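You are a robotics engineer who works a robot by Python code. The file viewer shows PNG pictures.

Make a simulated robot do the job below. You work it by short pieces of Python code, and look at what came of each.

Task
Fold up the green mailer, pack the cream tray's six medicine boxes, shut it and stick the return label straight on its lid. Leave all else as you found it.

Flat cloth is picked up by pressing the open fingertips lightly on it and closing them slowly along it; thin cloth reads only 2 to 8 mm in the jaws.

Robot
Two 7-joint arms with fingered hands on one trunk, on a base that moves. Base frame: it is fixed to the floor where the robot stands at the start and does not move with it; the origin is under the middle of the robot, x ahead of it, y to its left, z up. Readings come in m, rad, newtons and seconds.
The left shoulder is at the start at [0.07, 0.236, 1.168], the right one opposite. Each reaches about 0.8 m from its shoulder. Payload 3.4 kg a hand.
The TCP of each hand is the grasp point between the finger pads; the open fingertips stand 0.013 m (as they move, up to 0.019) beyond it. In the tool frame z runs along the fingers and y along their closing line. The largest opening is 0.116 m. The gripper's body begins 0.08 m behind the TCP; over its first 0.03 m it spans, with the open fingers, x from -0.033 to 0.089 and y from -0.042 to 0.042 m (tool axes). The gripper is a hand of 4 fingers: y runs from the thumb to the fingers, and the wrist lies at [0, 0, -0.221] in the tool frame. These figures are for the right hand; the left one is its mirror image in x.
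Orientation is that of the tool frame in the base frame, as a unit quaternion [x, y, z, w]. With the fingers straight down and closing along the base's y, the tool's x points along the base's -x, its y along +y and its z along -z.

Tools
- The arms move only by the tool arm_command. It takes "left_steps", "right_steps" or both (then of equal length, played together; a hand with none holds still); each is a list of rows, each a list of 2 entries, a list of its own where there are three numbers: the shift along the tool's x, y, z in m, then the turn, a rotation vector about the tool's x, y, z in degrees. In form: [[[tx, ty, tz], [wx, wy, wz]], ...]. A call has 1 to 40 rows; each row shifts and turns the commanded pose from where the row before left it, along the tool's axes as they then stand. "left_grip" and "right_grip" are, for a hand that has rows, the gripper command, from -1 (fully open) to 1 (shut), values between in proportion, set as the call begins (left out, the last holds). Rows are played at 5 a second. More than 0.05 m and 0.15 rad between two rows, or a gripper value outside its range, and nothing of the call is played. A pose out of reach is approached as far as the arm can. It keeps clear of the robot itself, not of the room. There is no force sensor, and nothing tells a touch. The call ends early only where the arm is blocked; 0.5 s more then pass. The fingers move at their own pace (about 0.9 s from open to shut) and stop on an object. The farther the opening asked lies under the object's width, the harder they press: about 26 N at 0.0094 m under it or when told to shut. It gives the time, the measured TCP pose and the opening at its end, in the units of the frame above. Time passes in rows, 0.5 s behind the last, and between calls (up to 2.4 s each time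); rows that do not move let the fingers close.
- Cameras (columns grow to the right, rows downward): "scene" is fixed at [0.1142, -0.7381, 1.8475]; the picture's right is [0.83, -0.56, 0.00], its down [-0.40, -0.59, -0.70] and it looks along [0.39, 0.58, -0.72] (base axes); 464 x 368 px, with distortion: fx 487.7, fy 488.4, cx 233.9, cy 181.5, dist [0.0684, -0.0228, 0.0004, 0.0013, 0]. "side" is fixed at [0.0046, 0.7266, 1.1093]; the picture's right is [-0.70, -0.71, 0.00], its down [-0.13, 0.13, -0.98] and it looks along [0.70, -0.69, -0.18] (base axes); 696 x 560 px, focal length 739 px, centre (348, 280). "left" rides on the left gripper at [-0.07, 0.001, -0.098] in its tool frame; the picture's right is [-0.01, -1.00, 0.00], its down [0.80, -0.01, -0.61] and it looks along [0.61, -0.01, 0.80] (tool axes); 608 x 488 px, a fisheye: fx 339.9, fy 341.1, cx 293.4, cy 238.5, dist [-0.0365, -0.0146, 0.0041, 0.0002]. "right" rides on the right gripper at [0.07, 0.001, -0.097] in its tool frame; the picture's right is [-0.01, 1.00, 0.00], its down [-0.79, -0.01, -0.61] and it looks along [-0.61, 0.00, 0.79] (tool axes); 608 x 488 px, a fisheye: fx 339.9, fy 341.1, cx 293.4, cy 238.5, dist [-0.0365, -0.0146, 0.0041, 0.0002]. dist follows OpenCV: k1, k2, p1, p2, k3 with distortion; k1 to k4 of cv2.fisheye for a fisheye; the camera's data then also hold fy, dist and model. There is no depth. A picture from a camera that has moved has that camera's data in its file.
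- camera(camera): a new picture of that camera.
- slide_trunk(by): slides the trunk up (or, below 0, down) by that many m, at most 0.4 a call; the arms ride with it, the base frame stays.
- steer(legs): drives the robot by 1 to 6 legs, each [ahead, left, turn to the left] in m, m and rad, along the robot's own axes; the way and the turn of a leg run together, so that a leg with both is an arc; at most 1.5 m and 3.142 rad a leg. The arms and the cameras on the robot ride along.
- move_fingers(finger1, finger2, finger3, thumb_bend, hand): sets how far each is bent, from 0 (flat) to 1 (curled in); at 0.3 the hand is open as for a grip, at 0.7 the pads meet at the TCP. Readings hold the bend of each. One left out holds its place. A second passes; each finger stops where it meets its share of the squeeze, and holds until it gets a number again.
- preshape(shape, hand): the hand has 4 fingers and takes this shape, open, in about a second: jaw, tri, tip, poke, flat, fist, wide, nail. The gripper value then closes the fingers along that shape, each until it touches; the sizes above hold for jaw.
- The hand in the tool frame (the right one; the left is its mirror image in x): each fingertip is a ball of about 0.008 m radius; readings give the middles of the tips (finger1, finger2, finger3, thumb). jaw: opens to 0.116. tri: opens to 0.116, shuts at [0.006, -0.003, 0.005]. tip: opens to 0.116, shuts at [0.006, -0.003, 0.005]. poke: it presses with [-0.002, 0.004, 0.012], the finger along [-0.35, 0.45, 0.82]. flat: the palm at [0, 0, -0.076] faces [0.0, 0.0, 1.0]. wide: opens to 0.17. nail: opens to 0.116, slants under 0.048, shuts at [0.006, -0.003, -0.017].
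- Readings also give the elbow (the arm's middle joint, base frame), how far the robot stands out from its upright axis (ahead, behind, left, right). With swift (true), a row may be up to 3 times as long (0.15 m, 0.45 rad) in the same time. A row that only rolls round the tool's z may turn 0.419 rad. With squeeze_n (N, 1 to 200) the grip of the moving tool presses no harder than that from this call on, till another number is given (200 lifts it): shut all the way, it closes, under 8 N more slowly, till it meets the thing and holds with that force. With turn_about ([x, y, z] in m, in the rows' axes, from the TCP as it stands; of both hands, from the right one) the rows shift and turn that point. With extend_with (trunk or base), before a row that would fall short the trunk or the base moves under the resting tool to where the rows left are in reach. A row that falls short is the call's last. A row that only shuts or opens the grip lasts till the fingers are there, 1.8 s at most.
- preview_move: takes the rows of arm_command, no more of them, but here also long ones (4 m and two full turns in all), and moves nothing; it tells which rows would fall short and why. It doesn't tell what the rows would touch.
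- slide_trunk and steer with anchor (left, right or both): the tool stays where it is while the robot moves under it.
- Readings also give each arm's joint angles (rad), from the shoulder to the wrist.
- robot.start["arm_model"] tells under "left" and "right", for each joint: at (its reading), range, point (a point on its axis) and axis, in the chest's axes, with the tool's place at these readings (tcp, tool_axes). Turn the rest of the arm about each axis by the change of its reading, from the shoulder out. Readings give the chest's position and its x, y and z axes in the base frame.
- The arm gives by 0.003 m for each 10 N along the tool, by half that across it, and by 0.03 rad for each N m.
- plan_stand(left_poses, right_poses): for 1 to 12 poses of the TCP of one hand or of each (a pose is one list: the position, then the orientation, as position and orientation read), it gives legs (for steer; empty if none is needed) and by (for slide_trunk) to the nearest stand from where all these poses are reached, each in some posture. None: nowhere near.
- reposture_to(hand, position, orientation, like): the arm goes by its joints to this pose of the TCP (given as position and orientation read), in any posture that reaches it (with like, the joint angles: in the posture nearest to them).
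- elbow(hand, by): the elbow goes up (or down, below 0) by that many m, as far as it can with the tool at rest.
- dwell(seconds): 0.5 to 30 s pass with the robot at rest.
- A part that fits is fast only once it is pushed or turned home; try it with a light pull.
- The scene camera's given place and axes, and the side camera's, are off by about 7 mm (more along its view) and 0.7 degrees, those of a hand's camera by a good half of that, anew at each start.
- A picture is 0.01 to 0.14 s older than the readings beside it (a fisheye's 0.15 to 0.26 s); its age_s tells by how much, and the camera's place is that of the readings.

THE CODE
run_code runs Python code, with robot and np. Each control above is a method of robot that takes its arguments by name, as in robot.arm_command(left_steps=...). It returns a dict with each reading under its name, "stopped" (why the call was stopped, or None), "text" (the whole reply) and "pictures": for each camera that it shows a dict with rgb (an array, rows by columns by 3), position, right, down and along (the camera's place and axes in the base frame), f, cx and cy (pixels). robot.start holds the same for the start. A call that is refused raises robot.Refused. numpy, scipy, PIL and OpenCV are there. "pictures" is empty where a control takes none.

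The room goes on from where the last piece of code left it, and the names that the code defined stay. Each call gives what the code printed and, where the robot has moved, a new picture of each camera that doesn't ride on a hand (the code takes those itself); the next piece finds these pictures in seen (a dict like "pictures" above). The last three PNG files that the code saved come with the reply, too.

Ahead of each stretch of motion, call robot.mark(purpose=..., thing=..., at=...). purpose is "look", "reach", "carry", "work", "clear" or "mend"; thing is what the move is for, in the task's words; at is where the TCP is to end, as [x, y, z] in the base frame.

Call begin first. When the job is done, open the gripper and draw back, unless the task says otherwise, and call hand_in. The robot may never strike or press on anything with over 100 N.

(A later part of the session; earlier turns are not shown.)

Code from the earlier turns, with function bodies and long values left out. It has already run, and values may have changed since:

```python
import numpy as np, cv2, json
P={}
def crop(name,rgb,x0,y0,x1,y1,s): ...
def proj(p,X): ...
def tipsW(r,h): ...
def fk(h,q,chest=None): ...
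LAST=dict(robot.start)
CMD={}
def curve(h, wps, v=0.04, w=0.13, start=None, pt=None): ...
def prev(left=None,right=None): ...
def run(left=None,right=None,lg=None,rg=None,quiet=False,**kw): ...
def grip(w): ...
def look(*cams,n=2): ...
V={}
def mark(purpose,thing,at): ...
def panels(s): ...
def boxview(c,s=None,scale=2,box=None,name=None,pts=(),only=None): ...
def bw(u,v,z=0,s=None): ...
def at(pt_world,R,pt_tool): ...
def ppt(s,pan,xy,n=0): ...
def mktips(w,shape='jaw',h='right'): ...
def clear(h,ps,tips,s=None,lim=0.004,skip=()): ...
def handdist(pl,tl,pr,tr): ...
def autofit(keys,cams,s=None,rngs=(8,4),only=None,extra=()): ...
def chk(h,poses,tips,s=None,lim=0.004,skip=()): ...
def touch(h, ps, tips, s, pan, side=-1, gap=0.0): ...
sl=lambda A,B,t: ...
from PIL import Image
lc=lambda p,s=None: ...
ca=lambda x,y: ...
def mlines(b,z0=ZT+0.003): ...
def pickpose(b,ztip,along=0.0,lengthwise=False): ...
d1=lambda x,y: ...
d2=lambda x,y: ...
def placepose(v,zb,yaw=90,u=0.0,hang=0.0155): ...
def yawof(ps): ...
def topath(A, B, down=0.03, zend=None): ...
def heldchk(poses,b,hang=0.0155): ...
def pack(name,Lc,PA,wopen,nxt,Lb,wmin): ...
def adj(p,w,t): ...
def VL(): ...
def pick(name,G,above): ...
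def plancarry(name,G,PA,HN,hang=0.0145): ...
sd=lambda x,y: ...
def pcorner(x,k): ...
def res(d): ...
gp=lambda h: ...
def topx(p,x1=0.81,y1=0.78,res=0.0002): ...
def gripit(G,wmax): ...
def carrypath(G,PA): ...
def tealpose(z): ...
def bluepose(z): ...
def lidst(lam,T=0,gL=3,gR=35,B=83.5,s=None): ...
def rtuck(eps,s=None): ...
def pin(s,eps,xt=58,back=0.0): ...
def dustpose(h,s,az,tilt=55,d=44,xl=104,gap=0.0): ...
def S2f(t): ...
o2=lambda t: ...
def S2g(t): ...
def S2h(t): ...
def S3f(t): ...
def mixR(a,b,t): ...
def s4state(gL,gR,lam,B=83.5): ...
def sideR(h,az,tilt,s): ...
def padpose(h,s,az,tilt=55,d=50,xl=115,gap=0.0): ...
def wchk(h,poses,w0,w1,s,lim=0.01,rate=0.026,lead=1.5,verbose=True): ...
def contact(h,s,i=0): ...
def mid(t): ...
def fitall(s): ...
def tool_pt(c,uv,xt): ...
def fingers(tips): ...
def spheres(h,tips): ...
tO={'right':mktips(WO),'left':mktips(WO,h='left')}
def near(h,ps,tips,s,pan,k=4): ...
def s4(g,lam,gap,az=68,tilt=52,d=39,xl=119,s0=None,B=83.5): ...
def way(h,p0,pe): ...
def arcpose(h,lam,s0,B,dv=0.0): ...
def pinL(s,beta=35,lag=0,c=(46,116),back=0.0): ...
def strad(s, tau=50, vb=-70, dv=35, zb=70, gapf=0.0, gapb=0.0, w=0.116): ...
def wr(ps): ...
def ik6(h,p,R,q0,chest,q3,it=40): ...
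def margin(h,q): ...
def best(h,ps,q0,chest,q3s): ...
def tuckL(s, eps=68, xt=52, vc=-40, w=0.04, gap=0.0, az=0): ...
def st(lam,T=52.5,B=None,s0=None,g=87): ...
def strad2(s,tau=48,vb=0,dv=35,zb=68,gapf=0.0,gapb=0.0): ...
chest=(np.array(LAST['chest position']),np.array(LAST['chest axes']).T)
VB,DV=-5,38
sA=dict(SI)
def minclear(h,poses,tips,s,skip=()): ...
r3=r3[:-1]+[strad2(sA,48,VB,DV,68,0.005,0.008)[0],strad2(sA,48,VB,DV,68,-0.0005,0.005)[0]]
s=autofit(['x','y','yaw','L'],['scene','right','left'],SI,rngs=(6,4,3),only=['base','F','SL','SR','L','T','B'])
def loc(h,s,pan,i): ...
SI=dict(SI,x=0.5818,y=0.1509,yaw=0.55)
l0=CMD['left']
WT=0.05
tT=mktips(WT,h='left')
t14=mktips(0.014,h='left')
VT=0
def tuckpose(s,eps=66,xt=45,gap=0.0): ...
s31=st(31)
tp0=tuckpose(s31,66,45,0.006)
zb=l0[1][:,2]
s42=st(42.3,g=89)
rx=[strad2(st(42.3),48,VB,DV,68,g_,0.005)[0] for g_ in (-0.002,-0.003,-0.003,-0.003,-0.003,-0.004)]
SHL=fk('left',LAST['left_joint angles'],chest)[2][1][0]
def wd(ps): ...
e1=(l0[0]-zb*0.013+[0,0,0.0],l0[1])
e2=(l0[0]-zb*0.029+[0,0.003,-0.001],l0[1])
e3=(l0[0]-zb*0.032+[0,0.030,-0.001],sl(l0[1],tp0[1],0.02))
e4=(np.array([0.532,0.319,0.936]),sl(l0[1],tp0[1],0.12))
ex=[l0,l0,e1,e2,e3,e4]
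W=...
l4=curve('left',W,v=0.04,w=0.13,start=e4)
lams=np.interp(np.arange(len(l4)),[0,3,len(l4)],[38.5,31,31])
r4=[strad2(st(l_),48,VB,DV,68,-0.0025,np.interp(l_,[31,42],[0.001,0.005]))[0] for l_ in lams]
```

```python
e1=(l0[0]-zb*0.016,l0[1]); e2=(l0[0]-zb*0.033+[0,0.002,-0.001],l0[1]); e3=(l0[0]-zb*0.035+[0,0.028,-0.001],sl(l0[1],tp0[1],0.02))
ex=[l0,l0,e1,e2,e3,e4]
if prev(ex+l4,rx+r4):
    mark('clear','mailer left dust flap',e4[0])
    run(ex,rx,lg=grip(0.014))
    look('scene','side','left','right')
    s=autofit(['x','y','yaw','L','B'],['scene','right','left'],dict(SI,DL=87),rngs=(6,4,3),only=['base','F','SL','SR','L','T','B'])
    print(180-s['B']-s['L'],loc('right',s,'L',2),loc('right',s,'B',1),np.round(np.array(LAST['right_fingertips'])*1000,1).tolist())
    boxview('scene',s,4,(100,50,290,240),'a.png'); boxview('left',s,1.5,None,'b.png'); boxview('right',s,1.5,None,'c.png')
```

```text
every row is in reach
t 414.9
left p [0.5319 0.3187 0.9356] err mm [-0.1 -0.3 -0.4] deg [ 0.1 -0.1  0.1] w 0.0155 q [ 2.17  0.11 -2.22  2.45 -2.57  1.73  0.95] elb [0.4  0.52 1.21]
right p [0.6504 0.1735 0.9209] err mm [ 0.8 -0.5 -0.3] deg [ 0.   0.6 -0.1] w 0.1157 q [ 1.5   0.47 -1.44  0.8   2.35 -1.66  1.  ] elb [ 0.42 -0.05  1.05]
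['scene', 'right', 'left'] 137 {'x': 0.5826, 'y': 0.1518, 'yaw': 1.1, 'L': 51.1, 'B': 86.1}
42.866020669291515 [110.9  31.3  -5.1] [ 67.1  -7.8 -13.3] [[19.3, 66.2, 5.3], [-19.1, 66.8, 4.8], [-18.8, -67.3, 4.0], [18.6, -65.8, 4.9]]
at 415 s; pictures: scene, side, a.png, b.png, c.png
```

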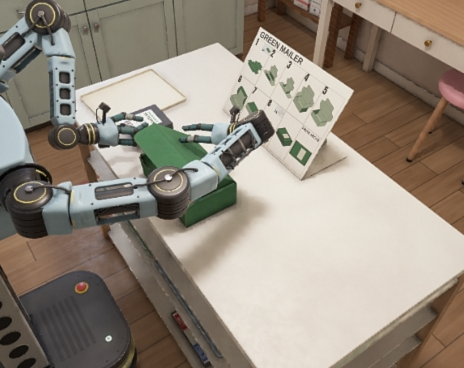

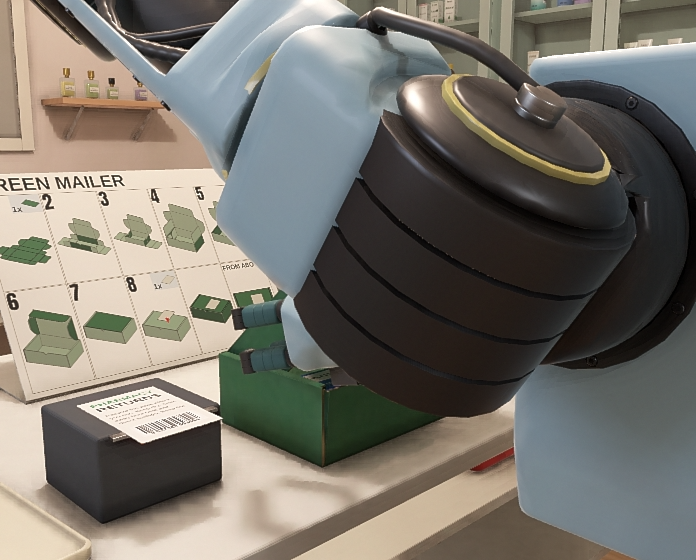

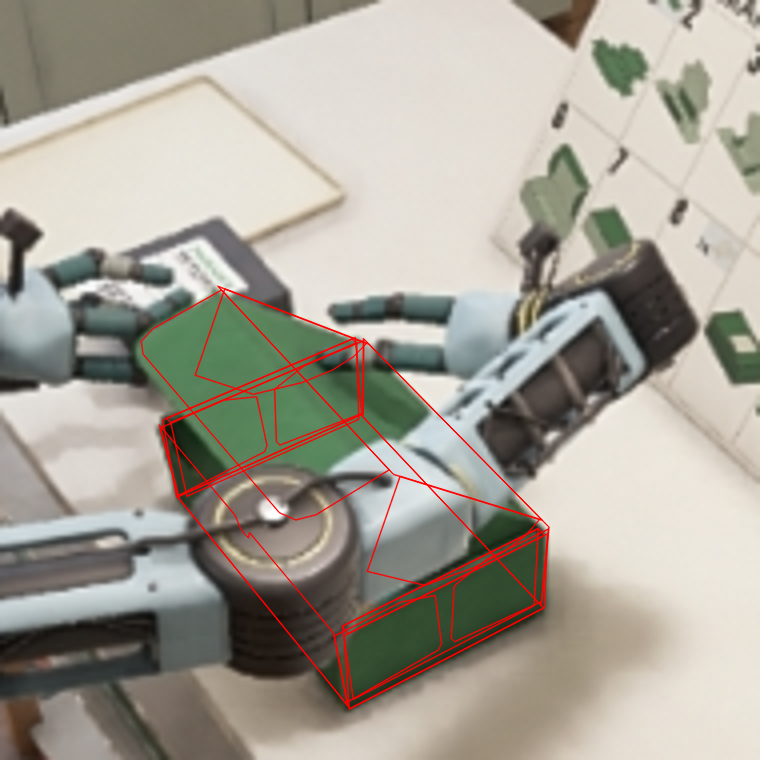

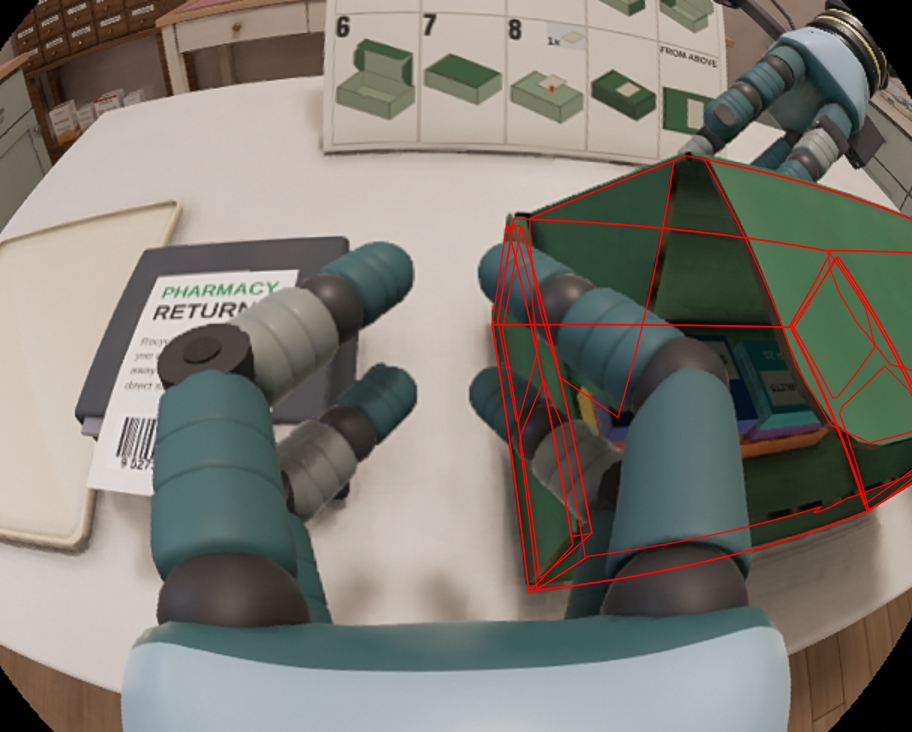

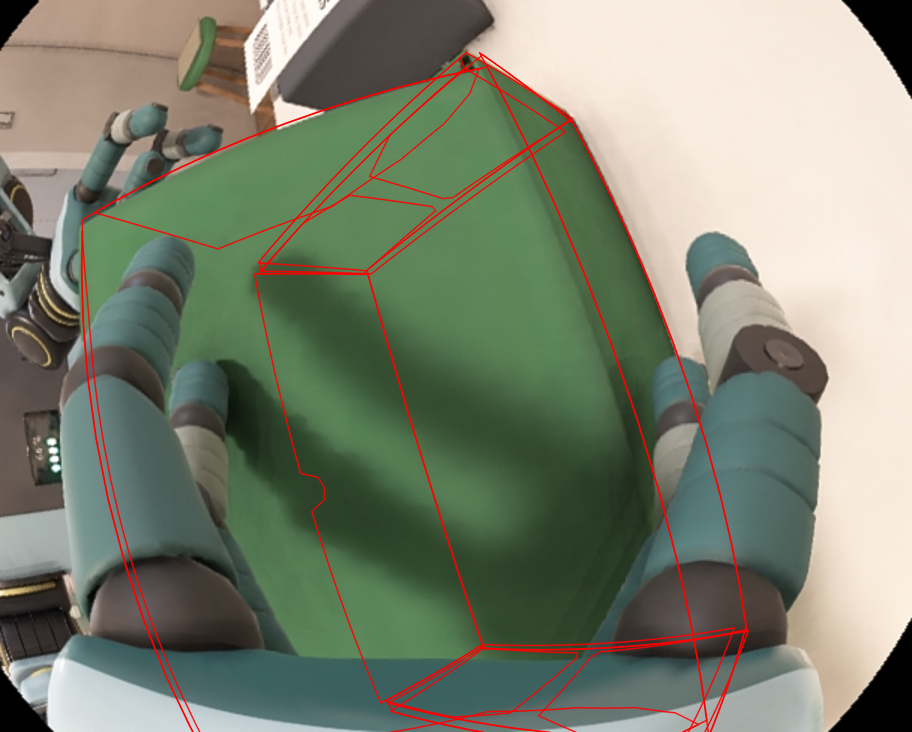

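```python
for w in (0.05,0.04,0.03): print(w,clear('left',e4,mktips(w,h='left'),st(42.3),0.02))
WT=0.05 if minclear('left',[e4],mktips(0.05,h='left'),st(42.3))[0]>3 else 0.036
tT=mktips(WT,h='left'); print(WT)
SI=dict(SI,x=0.5822,y=0.1513,yaw=0.8)
s31=st(31); tp0=tuckpose(s31,66,45,0.005)
W=W[:-2]+[(tp0[0]+[-0.003,0.010,0.018],sl(l0[1],tp0[1],0.98)),tp0]
l4=curve('left',W,v=0.04,w=0.13)
lams=np.interp(np.arange(len(l4)),[0,1,4,len(l4)],[41,38.5,31,31])
r4=[strad2(st(l_),48,VB,DV,68,-0.0035,np.interp(l_,[31,42],[0.001,0.005]))[0] for l_ in lams]
print([minclear('left',[p],tT,st(l_))[0] for p,l_ in zip(l4,lams)])
if prev(l4,r4):
    mark('reach','mailer tuck flap',tp0[0])
    run(l4,r4,lg=grip(WT))
    look('scene','side','left','right')
    s=autofit(['x','y','yaw','L','B','T'],['scene','right','left'],s31,rngs=(6,4,3),only=['base','F','SL','SR','L','T','B'])
    print(180-s['B']-s['L'],loc('right',s,'L',2),loc('right',s,'B',1),loc('left',s,'T',0),loc('left',s,'T',3),np.round(np.array(LAST['right_fingertips'])*1000,1).tolist())
    boxview('scene',s,4,(100,50,290,240),'a.png'); boxview('left',s,1.5,None,'b.png'); boxview('right',s,1.5,None,'c.png')
```

```text
0.05 {'DL': ('f3_dist', 4.1), 'T': ('th_prox', 1.7)}
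0.04 {'DL': ('f3_dist', 7.5), 'T': ('th_prox', 3.9)}
0.03 {'DL': ('f3_dist', 10.5), 'T': ('th_prox', 6.5)}
0.036
[8.4, 5.5, 6.7, 17.6, 26.9, 31.5, 28.2, 5.0]
every row is in reach
t 417.6
left p [0.463  0.151  0.9562] err mm [-0.7  1.4  0.9] deg [ 0.2 -0.1 -0.2] w 0.0366 q [ 2.18 -0.14 -1.7   1.68 -1.4   1.41  0.24] elb [0.39 0.45 1.22]
right p [0.6388 0.174  0.9168] err mm [ 0.8 -0.3  0.6] deg [ 0.2 -0.  -0.1] w 0.1157 q [ 1.47  0.65 -1.42  1.14  2.3  -1.46  1.  ] elb [ 0.4  -0.1   1.05]
['scene', 'right', 'left'] 83 {'x': 0.5795, 'y': 0.1502, 'yaw': -0.2, 'L': 60.0, 'B': 88.8, 'T': 52.6}
31.22992984731733 [107.6  33.3  -9.2] [ 67.9  -2.9 -16.7] [ 40.9  27.  -17. ] [ 41.  -26.1 -14.8] [[19.3, 66.2, 5.3], [-19.1, 66.8, 4.8], [-18.7, -65.8, 4.4], [18.6, -65.8, 4.9]]
at 418 s; pictures: scene, side, a.png, b.png, c.png
```

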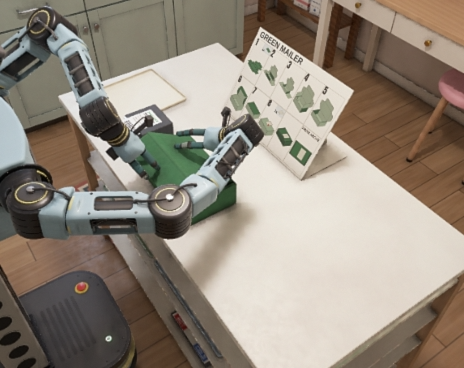

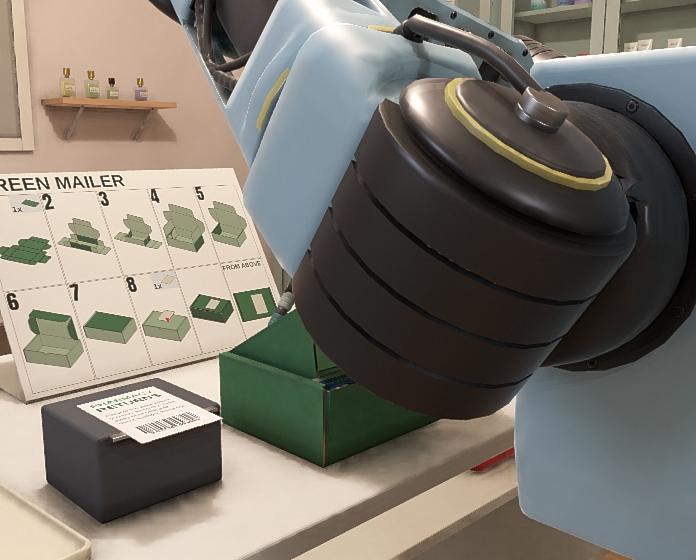

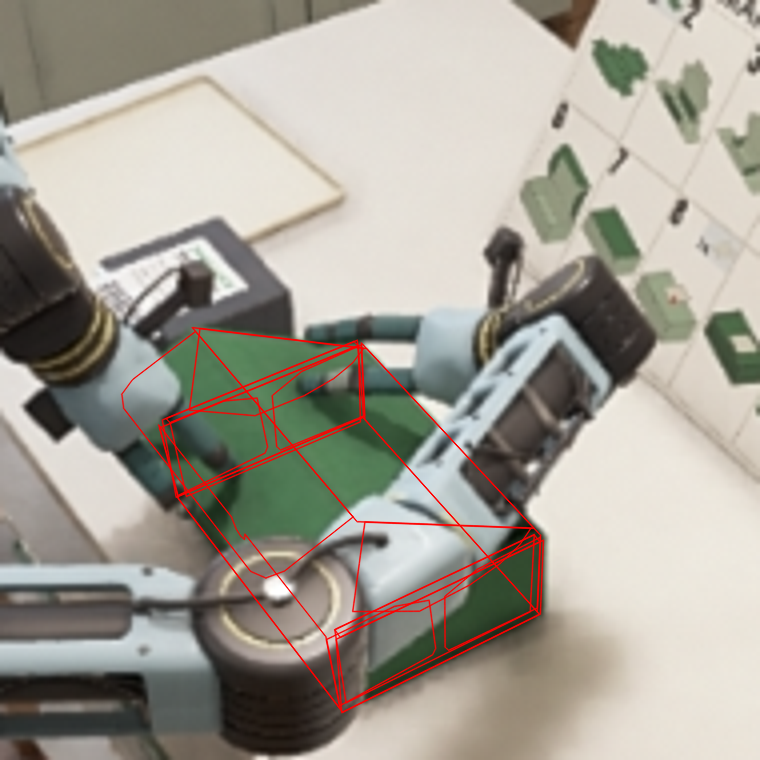

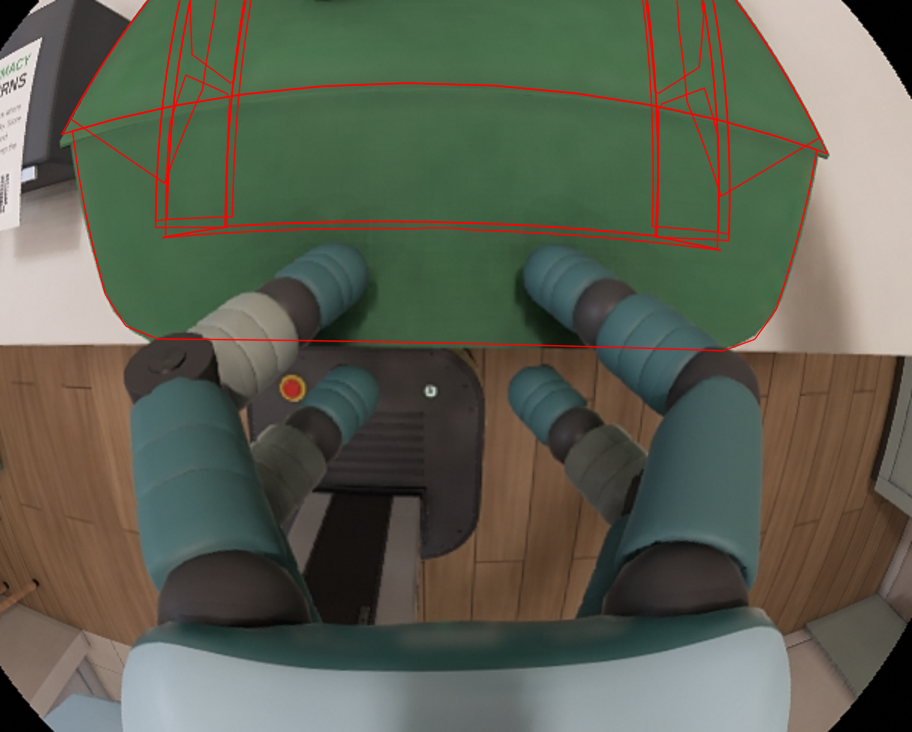

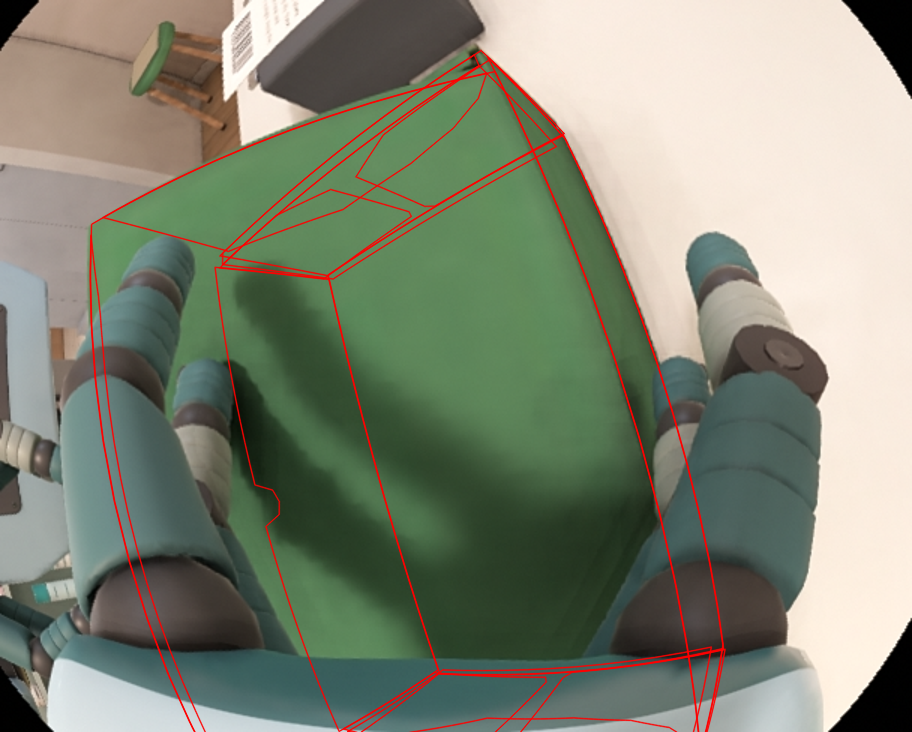

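```python
s1=autofit(['x','y','yaw'],['side'],dict(s,x=0.582,y=0.153,yaw=0.5),rngs=(5,3),only=['base','SL','F'])
s2=autofit(['y','yaw','L','B','T'],['scene','right','left'],dict(s,x=0.5812),rngs=(5,3),only=['base','F','SL','SR','L','T','B'])
SJ=s2; lamJ=180-SJ['B']-SJ['L']; print(lamJ,loc('right',SJ,'L',2),loc('right',SJ,'B',1),near('right',CMD['right'],tO['right'],SJ,'B',2))
TS=[56,63,71,79,87,94,99,102]
ST_=[st(lamJ,T_,s0=SJ) for T_ in TS]
LT=[tuckpose(s_,66,np.interp(T_,[53,102],[46,44]),-0.001*np.interp(T_,[53,100],[0,2.5])) for s_,T_ in zip(ST_,TS)]
RT=[strad2(st(lamJ,s0=SJ),48,VB,DV,68,-0.001,g_)[0] for g_ in (0.002,0.0,-0.001,-0.001,-0.001,-0.001,-0.001,-0.001)]
print(np.round(CMD['right'][0],4),np.round(RT[-1][0],4)); print([np.round(p[0],3) for p in LT])
chk('left',LT,tT,ST_,0.012,skip=('T',)); print(handdist(LT[-1],tT,RT[-1],tO['right']))
if prev(LT,RT):
    mark('work','mailer tuck flap',LT[-1][0])
    run(LT,RT)
    look('scene','side','left','right')
    s=autofit(['x','y','yaw','L','B','T'],['scene','right','left'],ST_[-1],rngs=(6,4,3),only=['base','F','SL','SR','L','T','B'])
    print(180-s['B']-s['L'],loc('right',s,'L',2),loc('right',s,'B',1),loc('left',s,'T',0),loc('left',s,'T',3),np.round(np.array(LAST['right_fingertips'])*1000,1).tolist(),np.round(np.array(LAST['left_fingertips'])*1000,1).tolist())
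    boxview('side',s,4,(190,290,420,480),'a.png'); boxview('left',s,1.5,None,'b.png'); boxview('scene',s,4,(100,50,290,240),'c.png')
```

```text
['side'] 28 {'x': 0.5792, 'y': 0.1527, 'yaw': 0.3}
['scene', 'right', 'left'] 85 {'y': 0.1509, 'yaw': 0.7, 'L': 59.4, 'B': 89.7, 'T': 51.3}
30.967029454392957 [107.5  32.7  -9.7] [ 67.6  -5.1 -16.1] [('f2_tip', 5.4), ('f2_dist', 5.7)]
[0.638  0.1743 0.9162] [0.6328 0.1737 0.9177]
[array([0.46 , 0.15 , 0.947]), array([0.462, 0.15 , 0.942]), array([0.465, 0.15 , 0.936]), array([0.469, 0.15 , 0.93 ]), array([0.473, 0.15 , 0.925]), array([0.478, 0.15 , 0.921]), array([0.482, 0.15 , 0.919]), array([0.486, 0.15 , 0.917])]
(51, 'f1_dist', 'f3_nail')
every row is in reach
t 419.8
left p [0.4843 0.1502 0.9179] err mm [-1.8  0.4  1.2] deg [ 0.2 -0.3 -0.3] w 0.034 q [ 2.11 -0.16 -1.79  1.66 -1.47  1.34  0.24] elb [0.4  0.44 1.2 ]
right p [0.6334 0.1732 0.9163] err mm [ 0.6 -0.5 -1.4] deg [ 0.2  0.  -0.1] w 0.1157 q [ 1.47  0.66 -1.41  1.16  2.31 -1.46  1.02] elb [ 0.4  -0.1   1.05]
['scene', 'right', 'left'] 89 {'x': 0.5813, 'y': 0.1497, 'yaw': 0.3, 'L': 62.8, 'B': 89.0, 'T': 100.6}
28.2545935206063 [112.8  33.4 -12.7] [ 66.2  -4.3 -10.1] [36.2 27.5 -9. ] [ 36.8 -25.8 -10.3] [[19.3, 66.2, 5.3], [-18.4, 68.1, 4.3], [-18.7, -65.8, 4.4], [18.6, -65.8, 4.9]] [[-19.2, 26.5, 5.4], [19.2, 26.0, 4.2], [19.6, -26.9, 5.0], [-17.8, -26.8, 4.8]]
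at 420 s; pictures: scene, side, a.png, b.png, c.png
```

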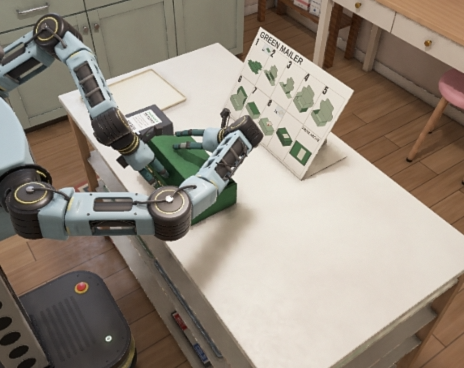

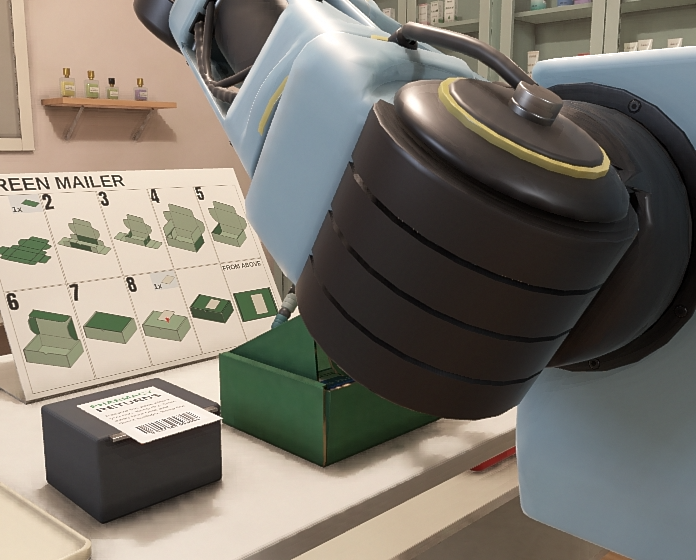

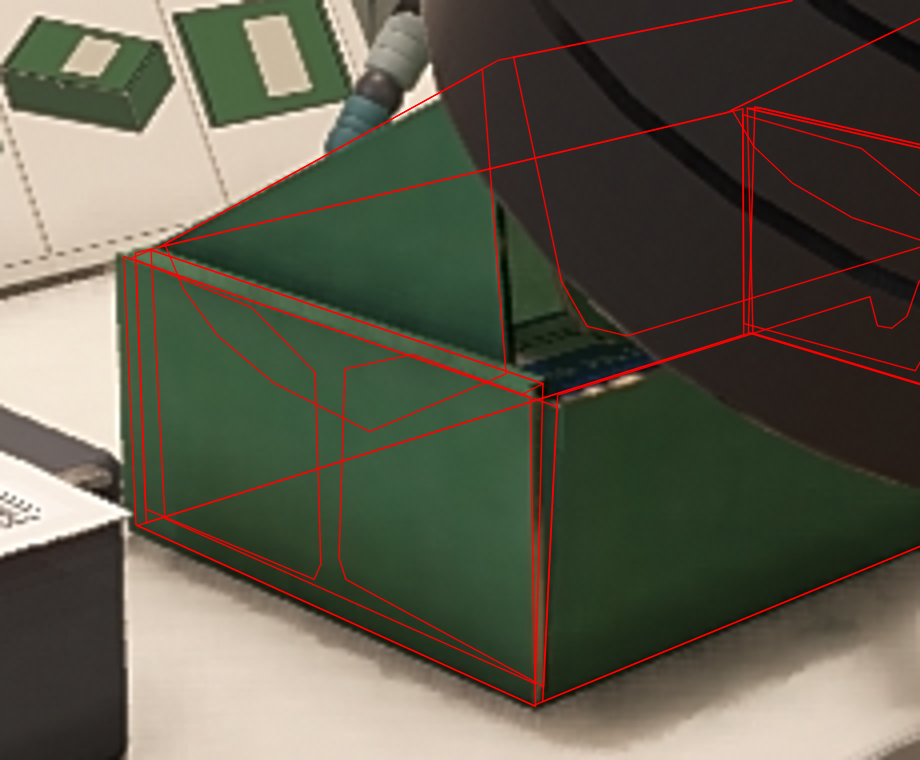

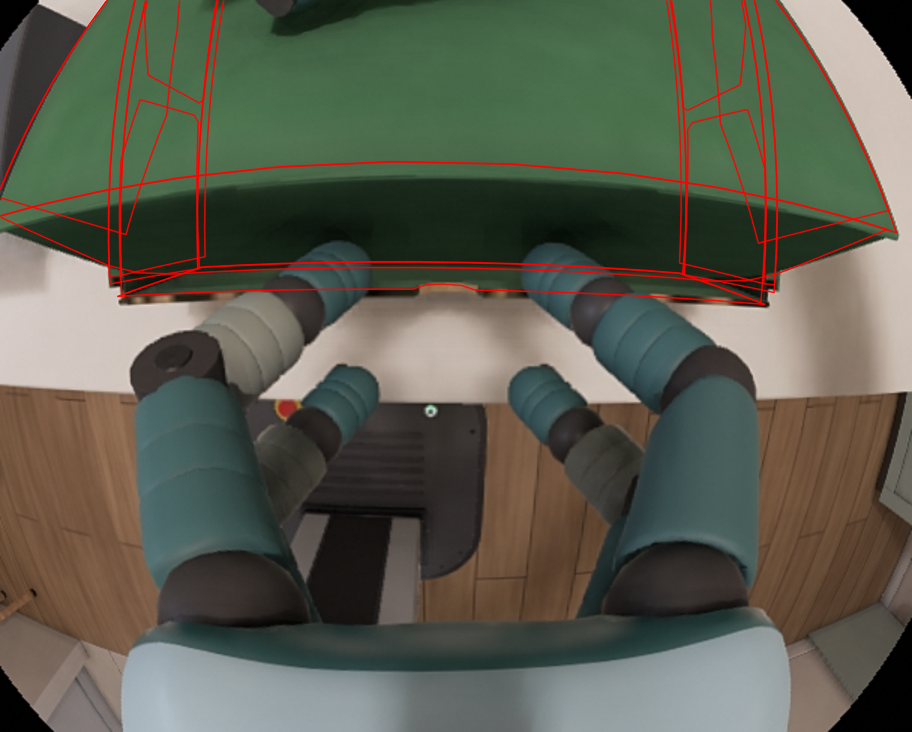

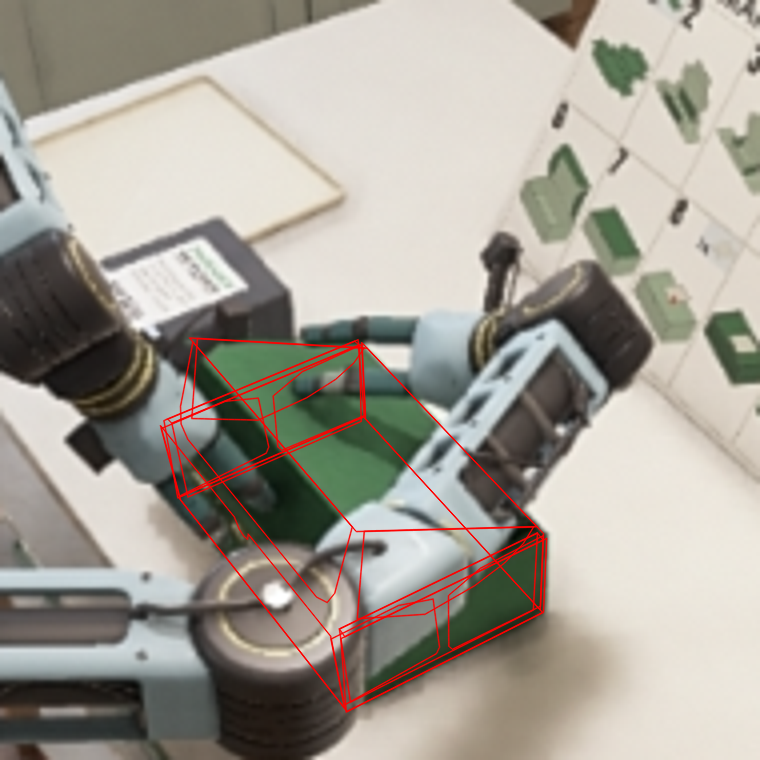

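```python
g_=lambda im:(255*(im/255.)**0.55).astype(np.uint8)
crop('a.png',g_(P['left']['rgb']),60,140,330,220,4); crop('b.png',g_(P['left']['rgb']),300,140,608,220,4)
im=P['left']['rgb'].astype(float)
print(np.round(im[170:204,285:315].mean(1)[:,1]))
for T_ in (96,100,104):
  for lam in (26,28):
    s_=st(lam,T_,s0=dict(s,B=89)); print(T_,lam,'tip',np.round(proj(V['left'],ppt(s_,'T',(72,0),-1.25))[0],1),'ridge',np.round(proj(V['left'],ppt(s_,'L',(159.5,-114)))[0],1),np.round(lc(ppt(s_,'T',(72,0)),s_),3))
```

```text
[ 36.  36.  36.  36.  36.  35.  40.  48.  59.  61.  61.  62.  61.  61.  61.  61.  61.  63.  89. 109. 115. 114. 113. 113. 102.  94.  92.  92.  93.  93.  96.
 100. 104. 108.]
96 26 tip [295.5 192.3] ridge [588.1 161.1] [-85.3  -0.   81.5]
96 28 tip [295.6 193. ] ridge [596.2 155.6] [-85.1  -0.   87.4]
100 26 tip [295.5 182. ] ridge [588.1 161.1] [-80.5  -0.   79.9]
100 28 tip [295.7 182.5] ridge [596.2 155.6] [-80.4  -0.   85.6]
104 26 tip [295.7 171.7] ridge [588.1 161.1] [-75.7  -0.   78.7]
104 28 tip [295.8 171.9] ridge [596.2 155.6] [-75.6  -0.   84.3]
at 420 s; pictures: a.png, b.png
```

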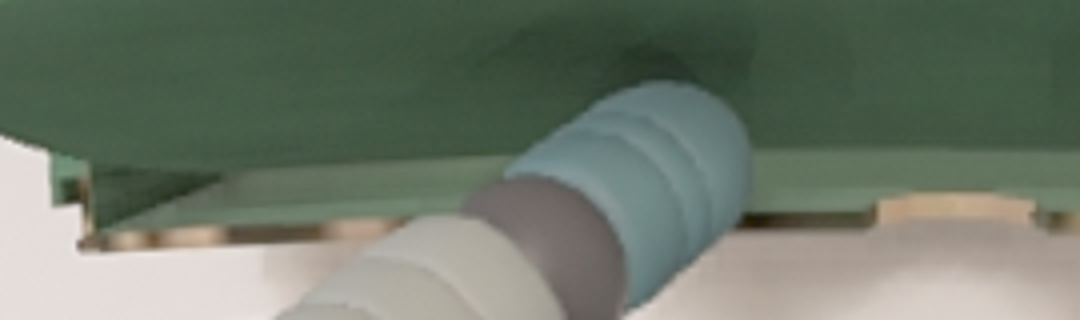

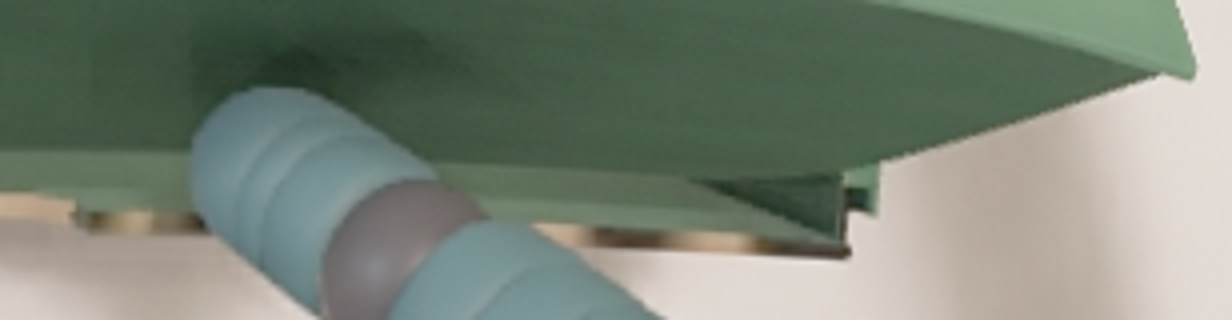

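```python
SK=dict(s,x=0.581,y=0.1505,yaw=0.4,B=89.3)
lamK=27.3; sK=st(lamK,101.5,s0=SK)
print(loc('left',sK,'T',0),loc('right',sK,'L',2),loc('right',sK,'B',1))
CL0=CMD['left']; tpL=np.array([-0.019,0,0.005]); O0,R0_=panels(sK)[1]['T']; lt=(CL0[0]+CL0[1]@tpL-O0)@R0_
def followT(lam,T):
    O,R=panels(st(lam,T,s0=SK))[1]['T']; return at(O+R@lt,CL0[1],tpL)
KC=[(26.5,101.5),(24,101),(21,100),(18.5,99)]
LT=[followT(*k) for k in KC]
RT=[strad2(st(k[0],s0=SK),48,VB,DV,68,-0.001,-0.001)[0] for k in KC]
print(np.round(CMD['right'][0],4),[np.round(p[0],4) for p in RT]); print(np.round(CL0[0],4),[np.round(p[0],4) for p in LT])
chk('left',LT,tT,[st(*k,s0=SK) for k in KC],0.012,skip=('T',)); print(handdist(LT[-1],tT,RT[-1],tO['right']))
if prev(LT,RT):
    mark('work','mailer lid',RT[-1][0])
    run(LT,RT)
    look('scene','side','left','right')
    s=autofit(['x','y','yaw','L','B'],['scene','right','left'],st(*KC[-1],s0=SK),rngs=(6,4,3),only=['base','F','SL','SR','L','T','B'])
    print(180-s['B']-s['L'],loc('right',s,'L',2),loc('right',s,'B',1),loc('left',s,'T',0),loc('left',s,'T',3),np.round(np.array(LAST['right_fingertips'])*1000,1).tolist())
    boxview('side',s,4,(190,290,420,480),'a.png'); Image.fromarray(g_(P['left']['rgb'])).resize((1216,976)).save('b.png'); boxview('scene',s,4,(100,50,290,240),'c.png')
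```

```text
[33.1 26.9 -8.8] [111.8  32.6 -14.9] [ 66.1  -5.2 -10.8]
[0.6328 0.1737 0.9177] [array([0.6297, 0.1729, 0.9149]), array([0.6282, 0.1729, 0.9132]), array([0.6265, 0.1729, 0.911 ]), array([0.6251, 0.1729, 0.9091])]
[0.4861 0.1498 0.9167] [array([0.4855, 0.1498, 0.9145]), array([0.4836, 0.1498, 0.9077]), array([0.4815, 0.1498, 0.8995]), array([0.48  , 0.1498, 0.8926])]
left 3 {'F': ('f1_nail', 7.4)}
(47, 'f1_dist', 'f3_nail')
every row is in reach
t 421.3
left p [0.4772 0.149  0.8932] err mm [-2.8 -0.8  0.6] deg [ 0.2 -0.2 -0.3] w 0.0353 q [ 2.08 -0.18 -1.83  1.69 -1.51  1.3   0.29] elb [0.4  0.44 1.2 ]
right p [0.6256 0.1719 0.9107] err mm [ 0.5 -1.   1.6] deg [-0.  -0.2  0.2] w 0.1158 q [ 1.43  0.8  -1.39  1.42  2.21 -1.27  0.97] elb [ 0.37 -0.14  1.04]
['scene', 'right', 'left'] 98 {'x': 0.5815, 'y': 0.1503, 'yaw': 0.2, 'L': 71.1, 'B': 89.6}
19.26227509439603 [113.6  31.2  -8.9] [ 70.5  -6.  -10.8] [ 34.2  25.6 -10.5] [ 36.3 -27.6 -11. ] [[19.3, 66.2, 5.3], [-18.6, 66.5, 3.9], [-18.9, -65.7, 3.9], [18.6, -65.8, 4.9]]
at 421 s; pictures: scene, side, a.png, b.png, c.png
```

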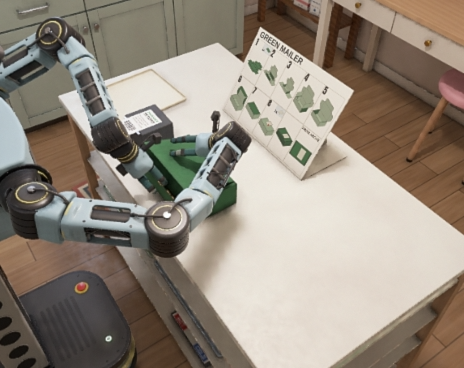

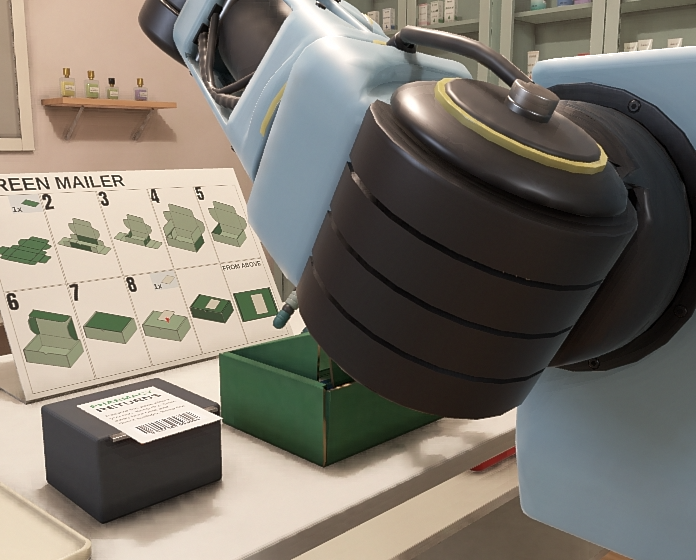

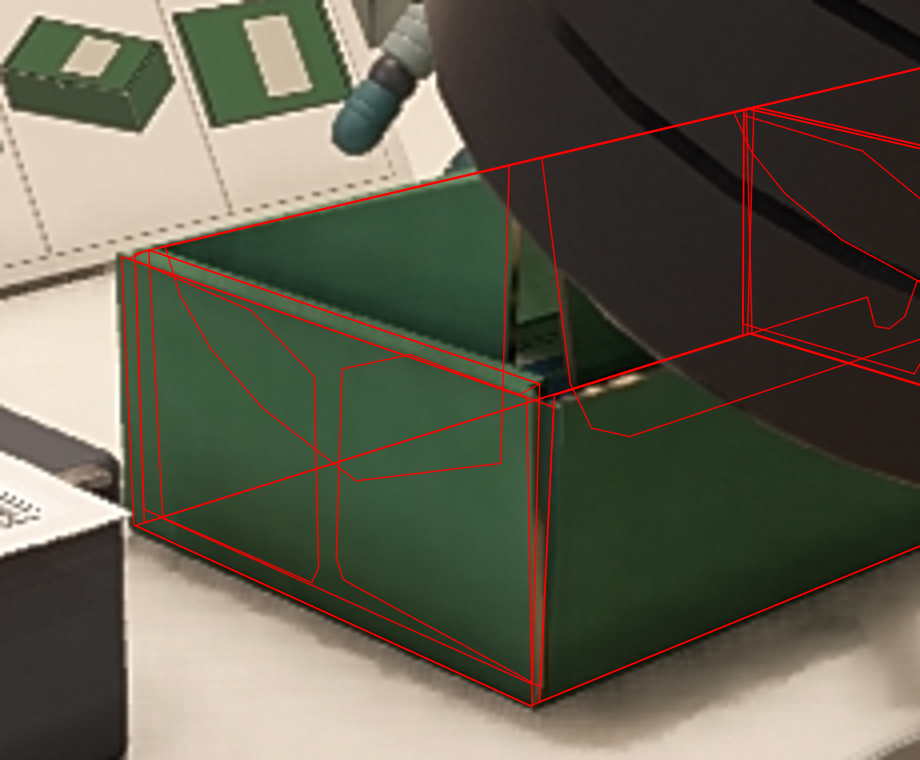

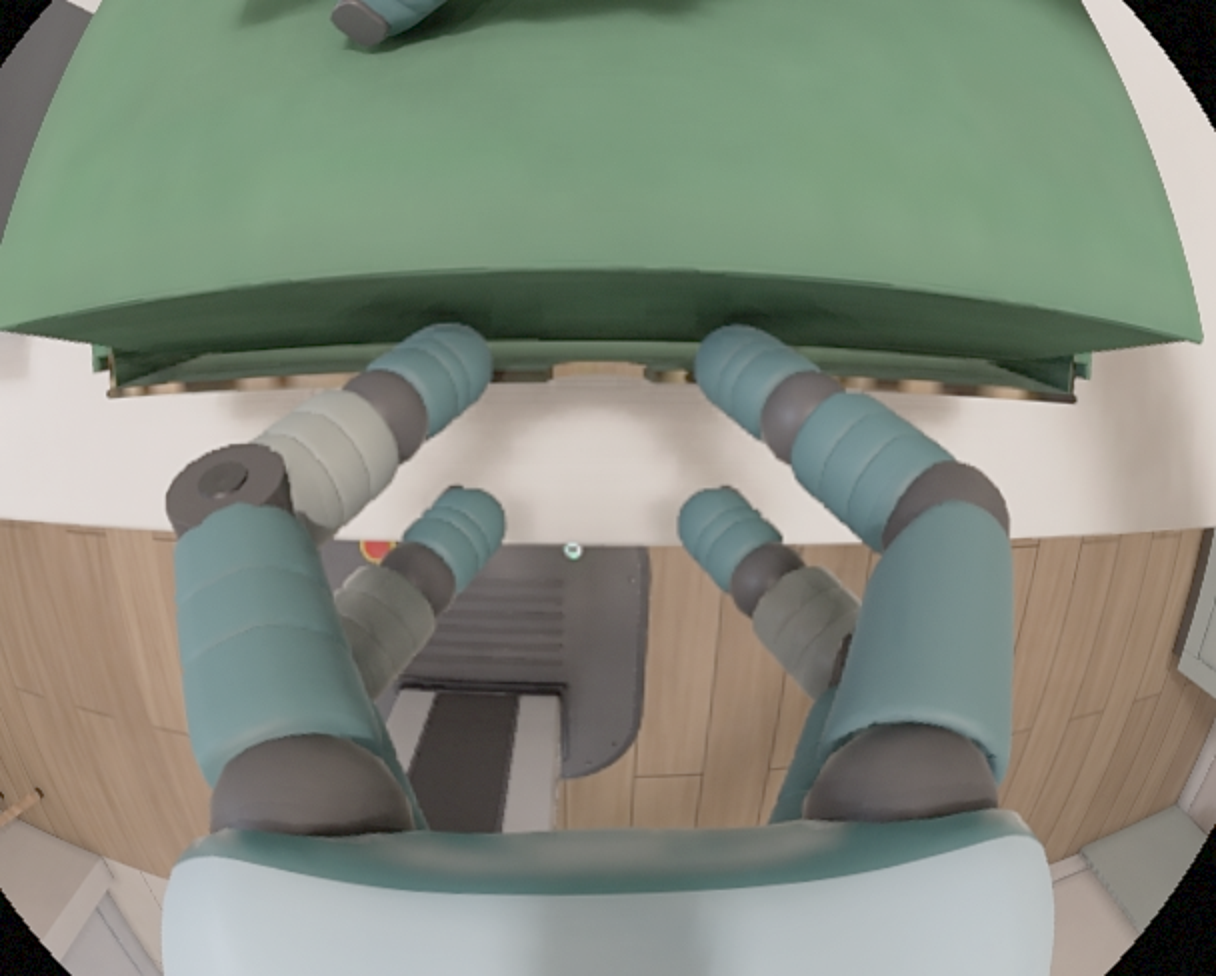

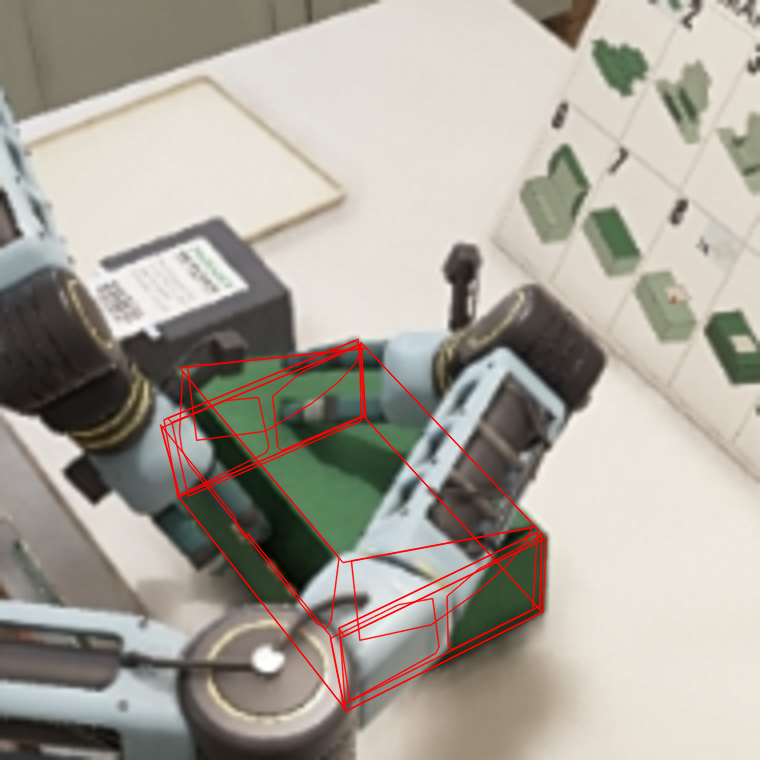

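```python
SK=dict(SK,x=0.5812,y=0.1504,yaw=0.3,B=89.6)
print(lc(CMD['left'][0]+CMD['left'][1]@tpL,SK))
def ltip(u,z): return at(bw(u/1000,0,z/1000,SK),CL0[1],tpL)
print(np.round(lc(ltip(-100,70)[0]+CL0[1]@tpL,SK),1),np.round(lc(ppt(SK,'F',(68,26),-9.25),SK),1),np.round(lc(ppt(SK,'L',(0,0),0),SK),1))
LT=[ltip(u,z) for u,z in ((-93,99),(-102,94),(-103,80),(-101,70),(-97,68),(-93.5,68),(-90,68),(-88,68),(-88,68))]
lams=[18.5,17,14,10.5,7,3.5,0.8,-0.8,-0.8]
RT=[strad2(st(l_,s0=SK),48,VB,DV,68,-0.0015,-0.001)[0] for l_ in lams]
SS_=[dict(st(l_,90,s0=SK),F=85) for l_ in lams]
chk('left',LT,tT,SS_,0.006); chk('right',RT,tO['right'],SS_,0.006,skip=('L','B')); print([handdist(a,tT,b_,tO['right'])[0] for a,b_ in zip(LT,RT)])
prev(LT,RT)
```

```text
[-81.8   0.1  97.8]
[-100.    0.   70.] [-95.3 -26.   68.4] [81.8 -0.  79.2]
left 0 {'T': ('th_nail', 1.3)}
left 2 {'F': ('th_tip', 5.4)}
left 3 {'F': ('th_tip', 4.2)}
left 4 {'F': ('th_tip', 0.4)}
left 5 {'F': ('th_tip', -3.1), 'T': ('th_nail', 5.0)}
left 6 {'F': ('th_tip', -6.6), 'T': ('th_nail', 2.7)}
left 7 {'F': ('th_tip', -8.6), 'L': ('th_dist', 3.4), 'T': ('th_tip', 1.1)}
left 8 {'F': ('th_tip', -8.6), 'L': ('th_dist', 3.4), 'T': ('th_tip', 1.1)}
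[56, 65, 66, 60, 58, 52, 47, 45, 45]
every row is in reach
at 421 s; pictures: scene, side
```

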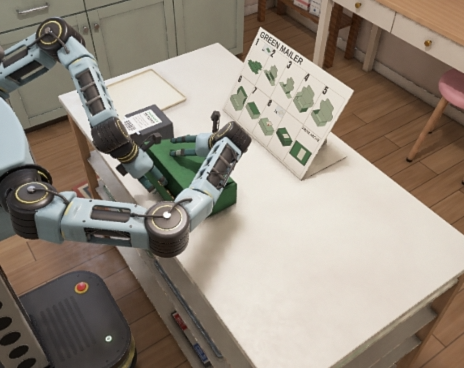

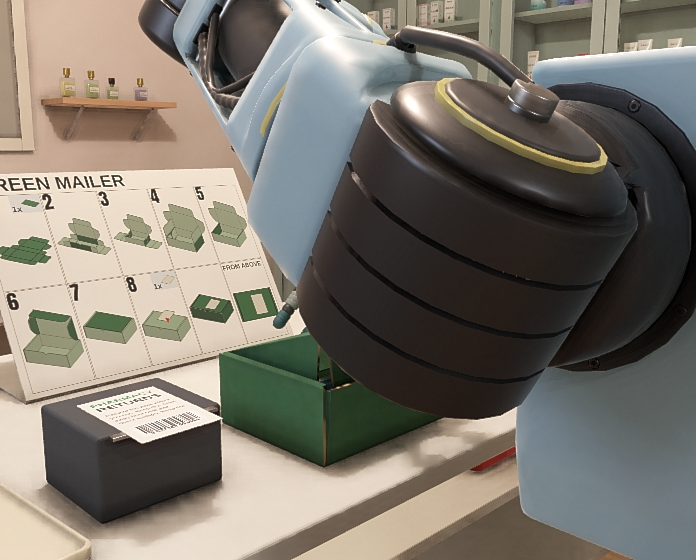

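```python
mark('work','mailer lid',RT[-1][0])
run(LT,RT)
look('scene','side','left','right')
s=autofit(['x','y','yaw','L','B'],['scene','right','left'],dict(st(0,90,s0=SK),F=89),rngs=(6,4,3),only=['base','F','SL','SR','L','B'])
print(180-s['B']-s['L'],loc('right',s,'L',2),loc('right',s,'B',1),loc('left',s,'F',0),loc('left',s,'F',3),np.round(np.array(LAST['right_fingertips'])*1000,1).tolist(),np.round(np.array(LAST['left_fingertips'])*1000,1).tolist())
crop('a.png',g_(P['side']['rgb']),190,290,420,480,4); Image.fromarray(g_(P['left']['rgb'])).resize((1216,976)).save('b.png'); Image.fromarray(P['right']['rgb']).resize((1216,976)).save('c.png')
print(LAST['text'][:300])
```

```text
t 423.7
left p [0.4714 0.1493 0.8629] err mm [-2.4 -0.4  0.1] deg [ 0.2 -0.1 -0.3] w 0.038 q [ 2.04 -0.22 -1.88  1.7  -1.56  1.25  0.35] elb [0.4  0.43 1.18]
right p [0.6194 0.1732 0.894 ] err mm [0.7 0.7 1.3] deg [-0.2 -0.3  0.1] w 0.1159 q [ 1.36  0.97 -1.39  1.7   2.06 -0.96  0.86] elb [ 0.34 -0.17  1.04]
['scene', 'right', 'left'] 88 {'x': 0.5809, 'y': 0.1466, 'yaw': 0.3, 'L': 100.8, 'B': 89.3}
-10.173647199643156 [106.9  37.4 -26.9] [ 70.7  -1.4 -15. ] [ 68.6 -29.7  -7.8] [67.9 23.1 -7.9] [[19.3, 66.2, 5.3], [-18.7, 66.5, 3.8], [-18.4, -65.2, 4.9], [18.6, -65.8, 4.9]] [[-19.5, 26.4, 3.5], [19.2, 26.0, 4.2], [19.6, -26.9, 5.0], [-19.2, -26.4, 4.0]]
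t: 423.7
left_position: [0.4714, 0.1493, 0.8629]
left_orientation: [-0.003, 0.978, 0.002, 0.209]
left_width: 0.038
left_shape: jaw
left_bend: [0.58, 0.58, 0.58, 0.57]
left_fingertips: [[-0.0195, 0.0264, 0.0035], [0.0192, 0.026, 0.0042], [0.0196, -0.0269, 0.005], [-0.0192, -0.0264, 0.004]]
left_joint
at 424 s; pictures: scene, side, a.png, b.png, c.png
```

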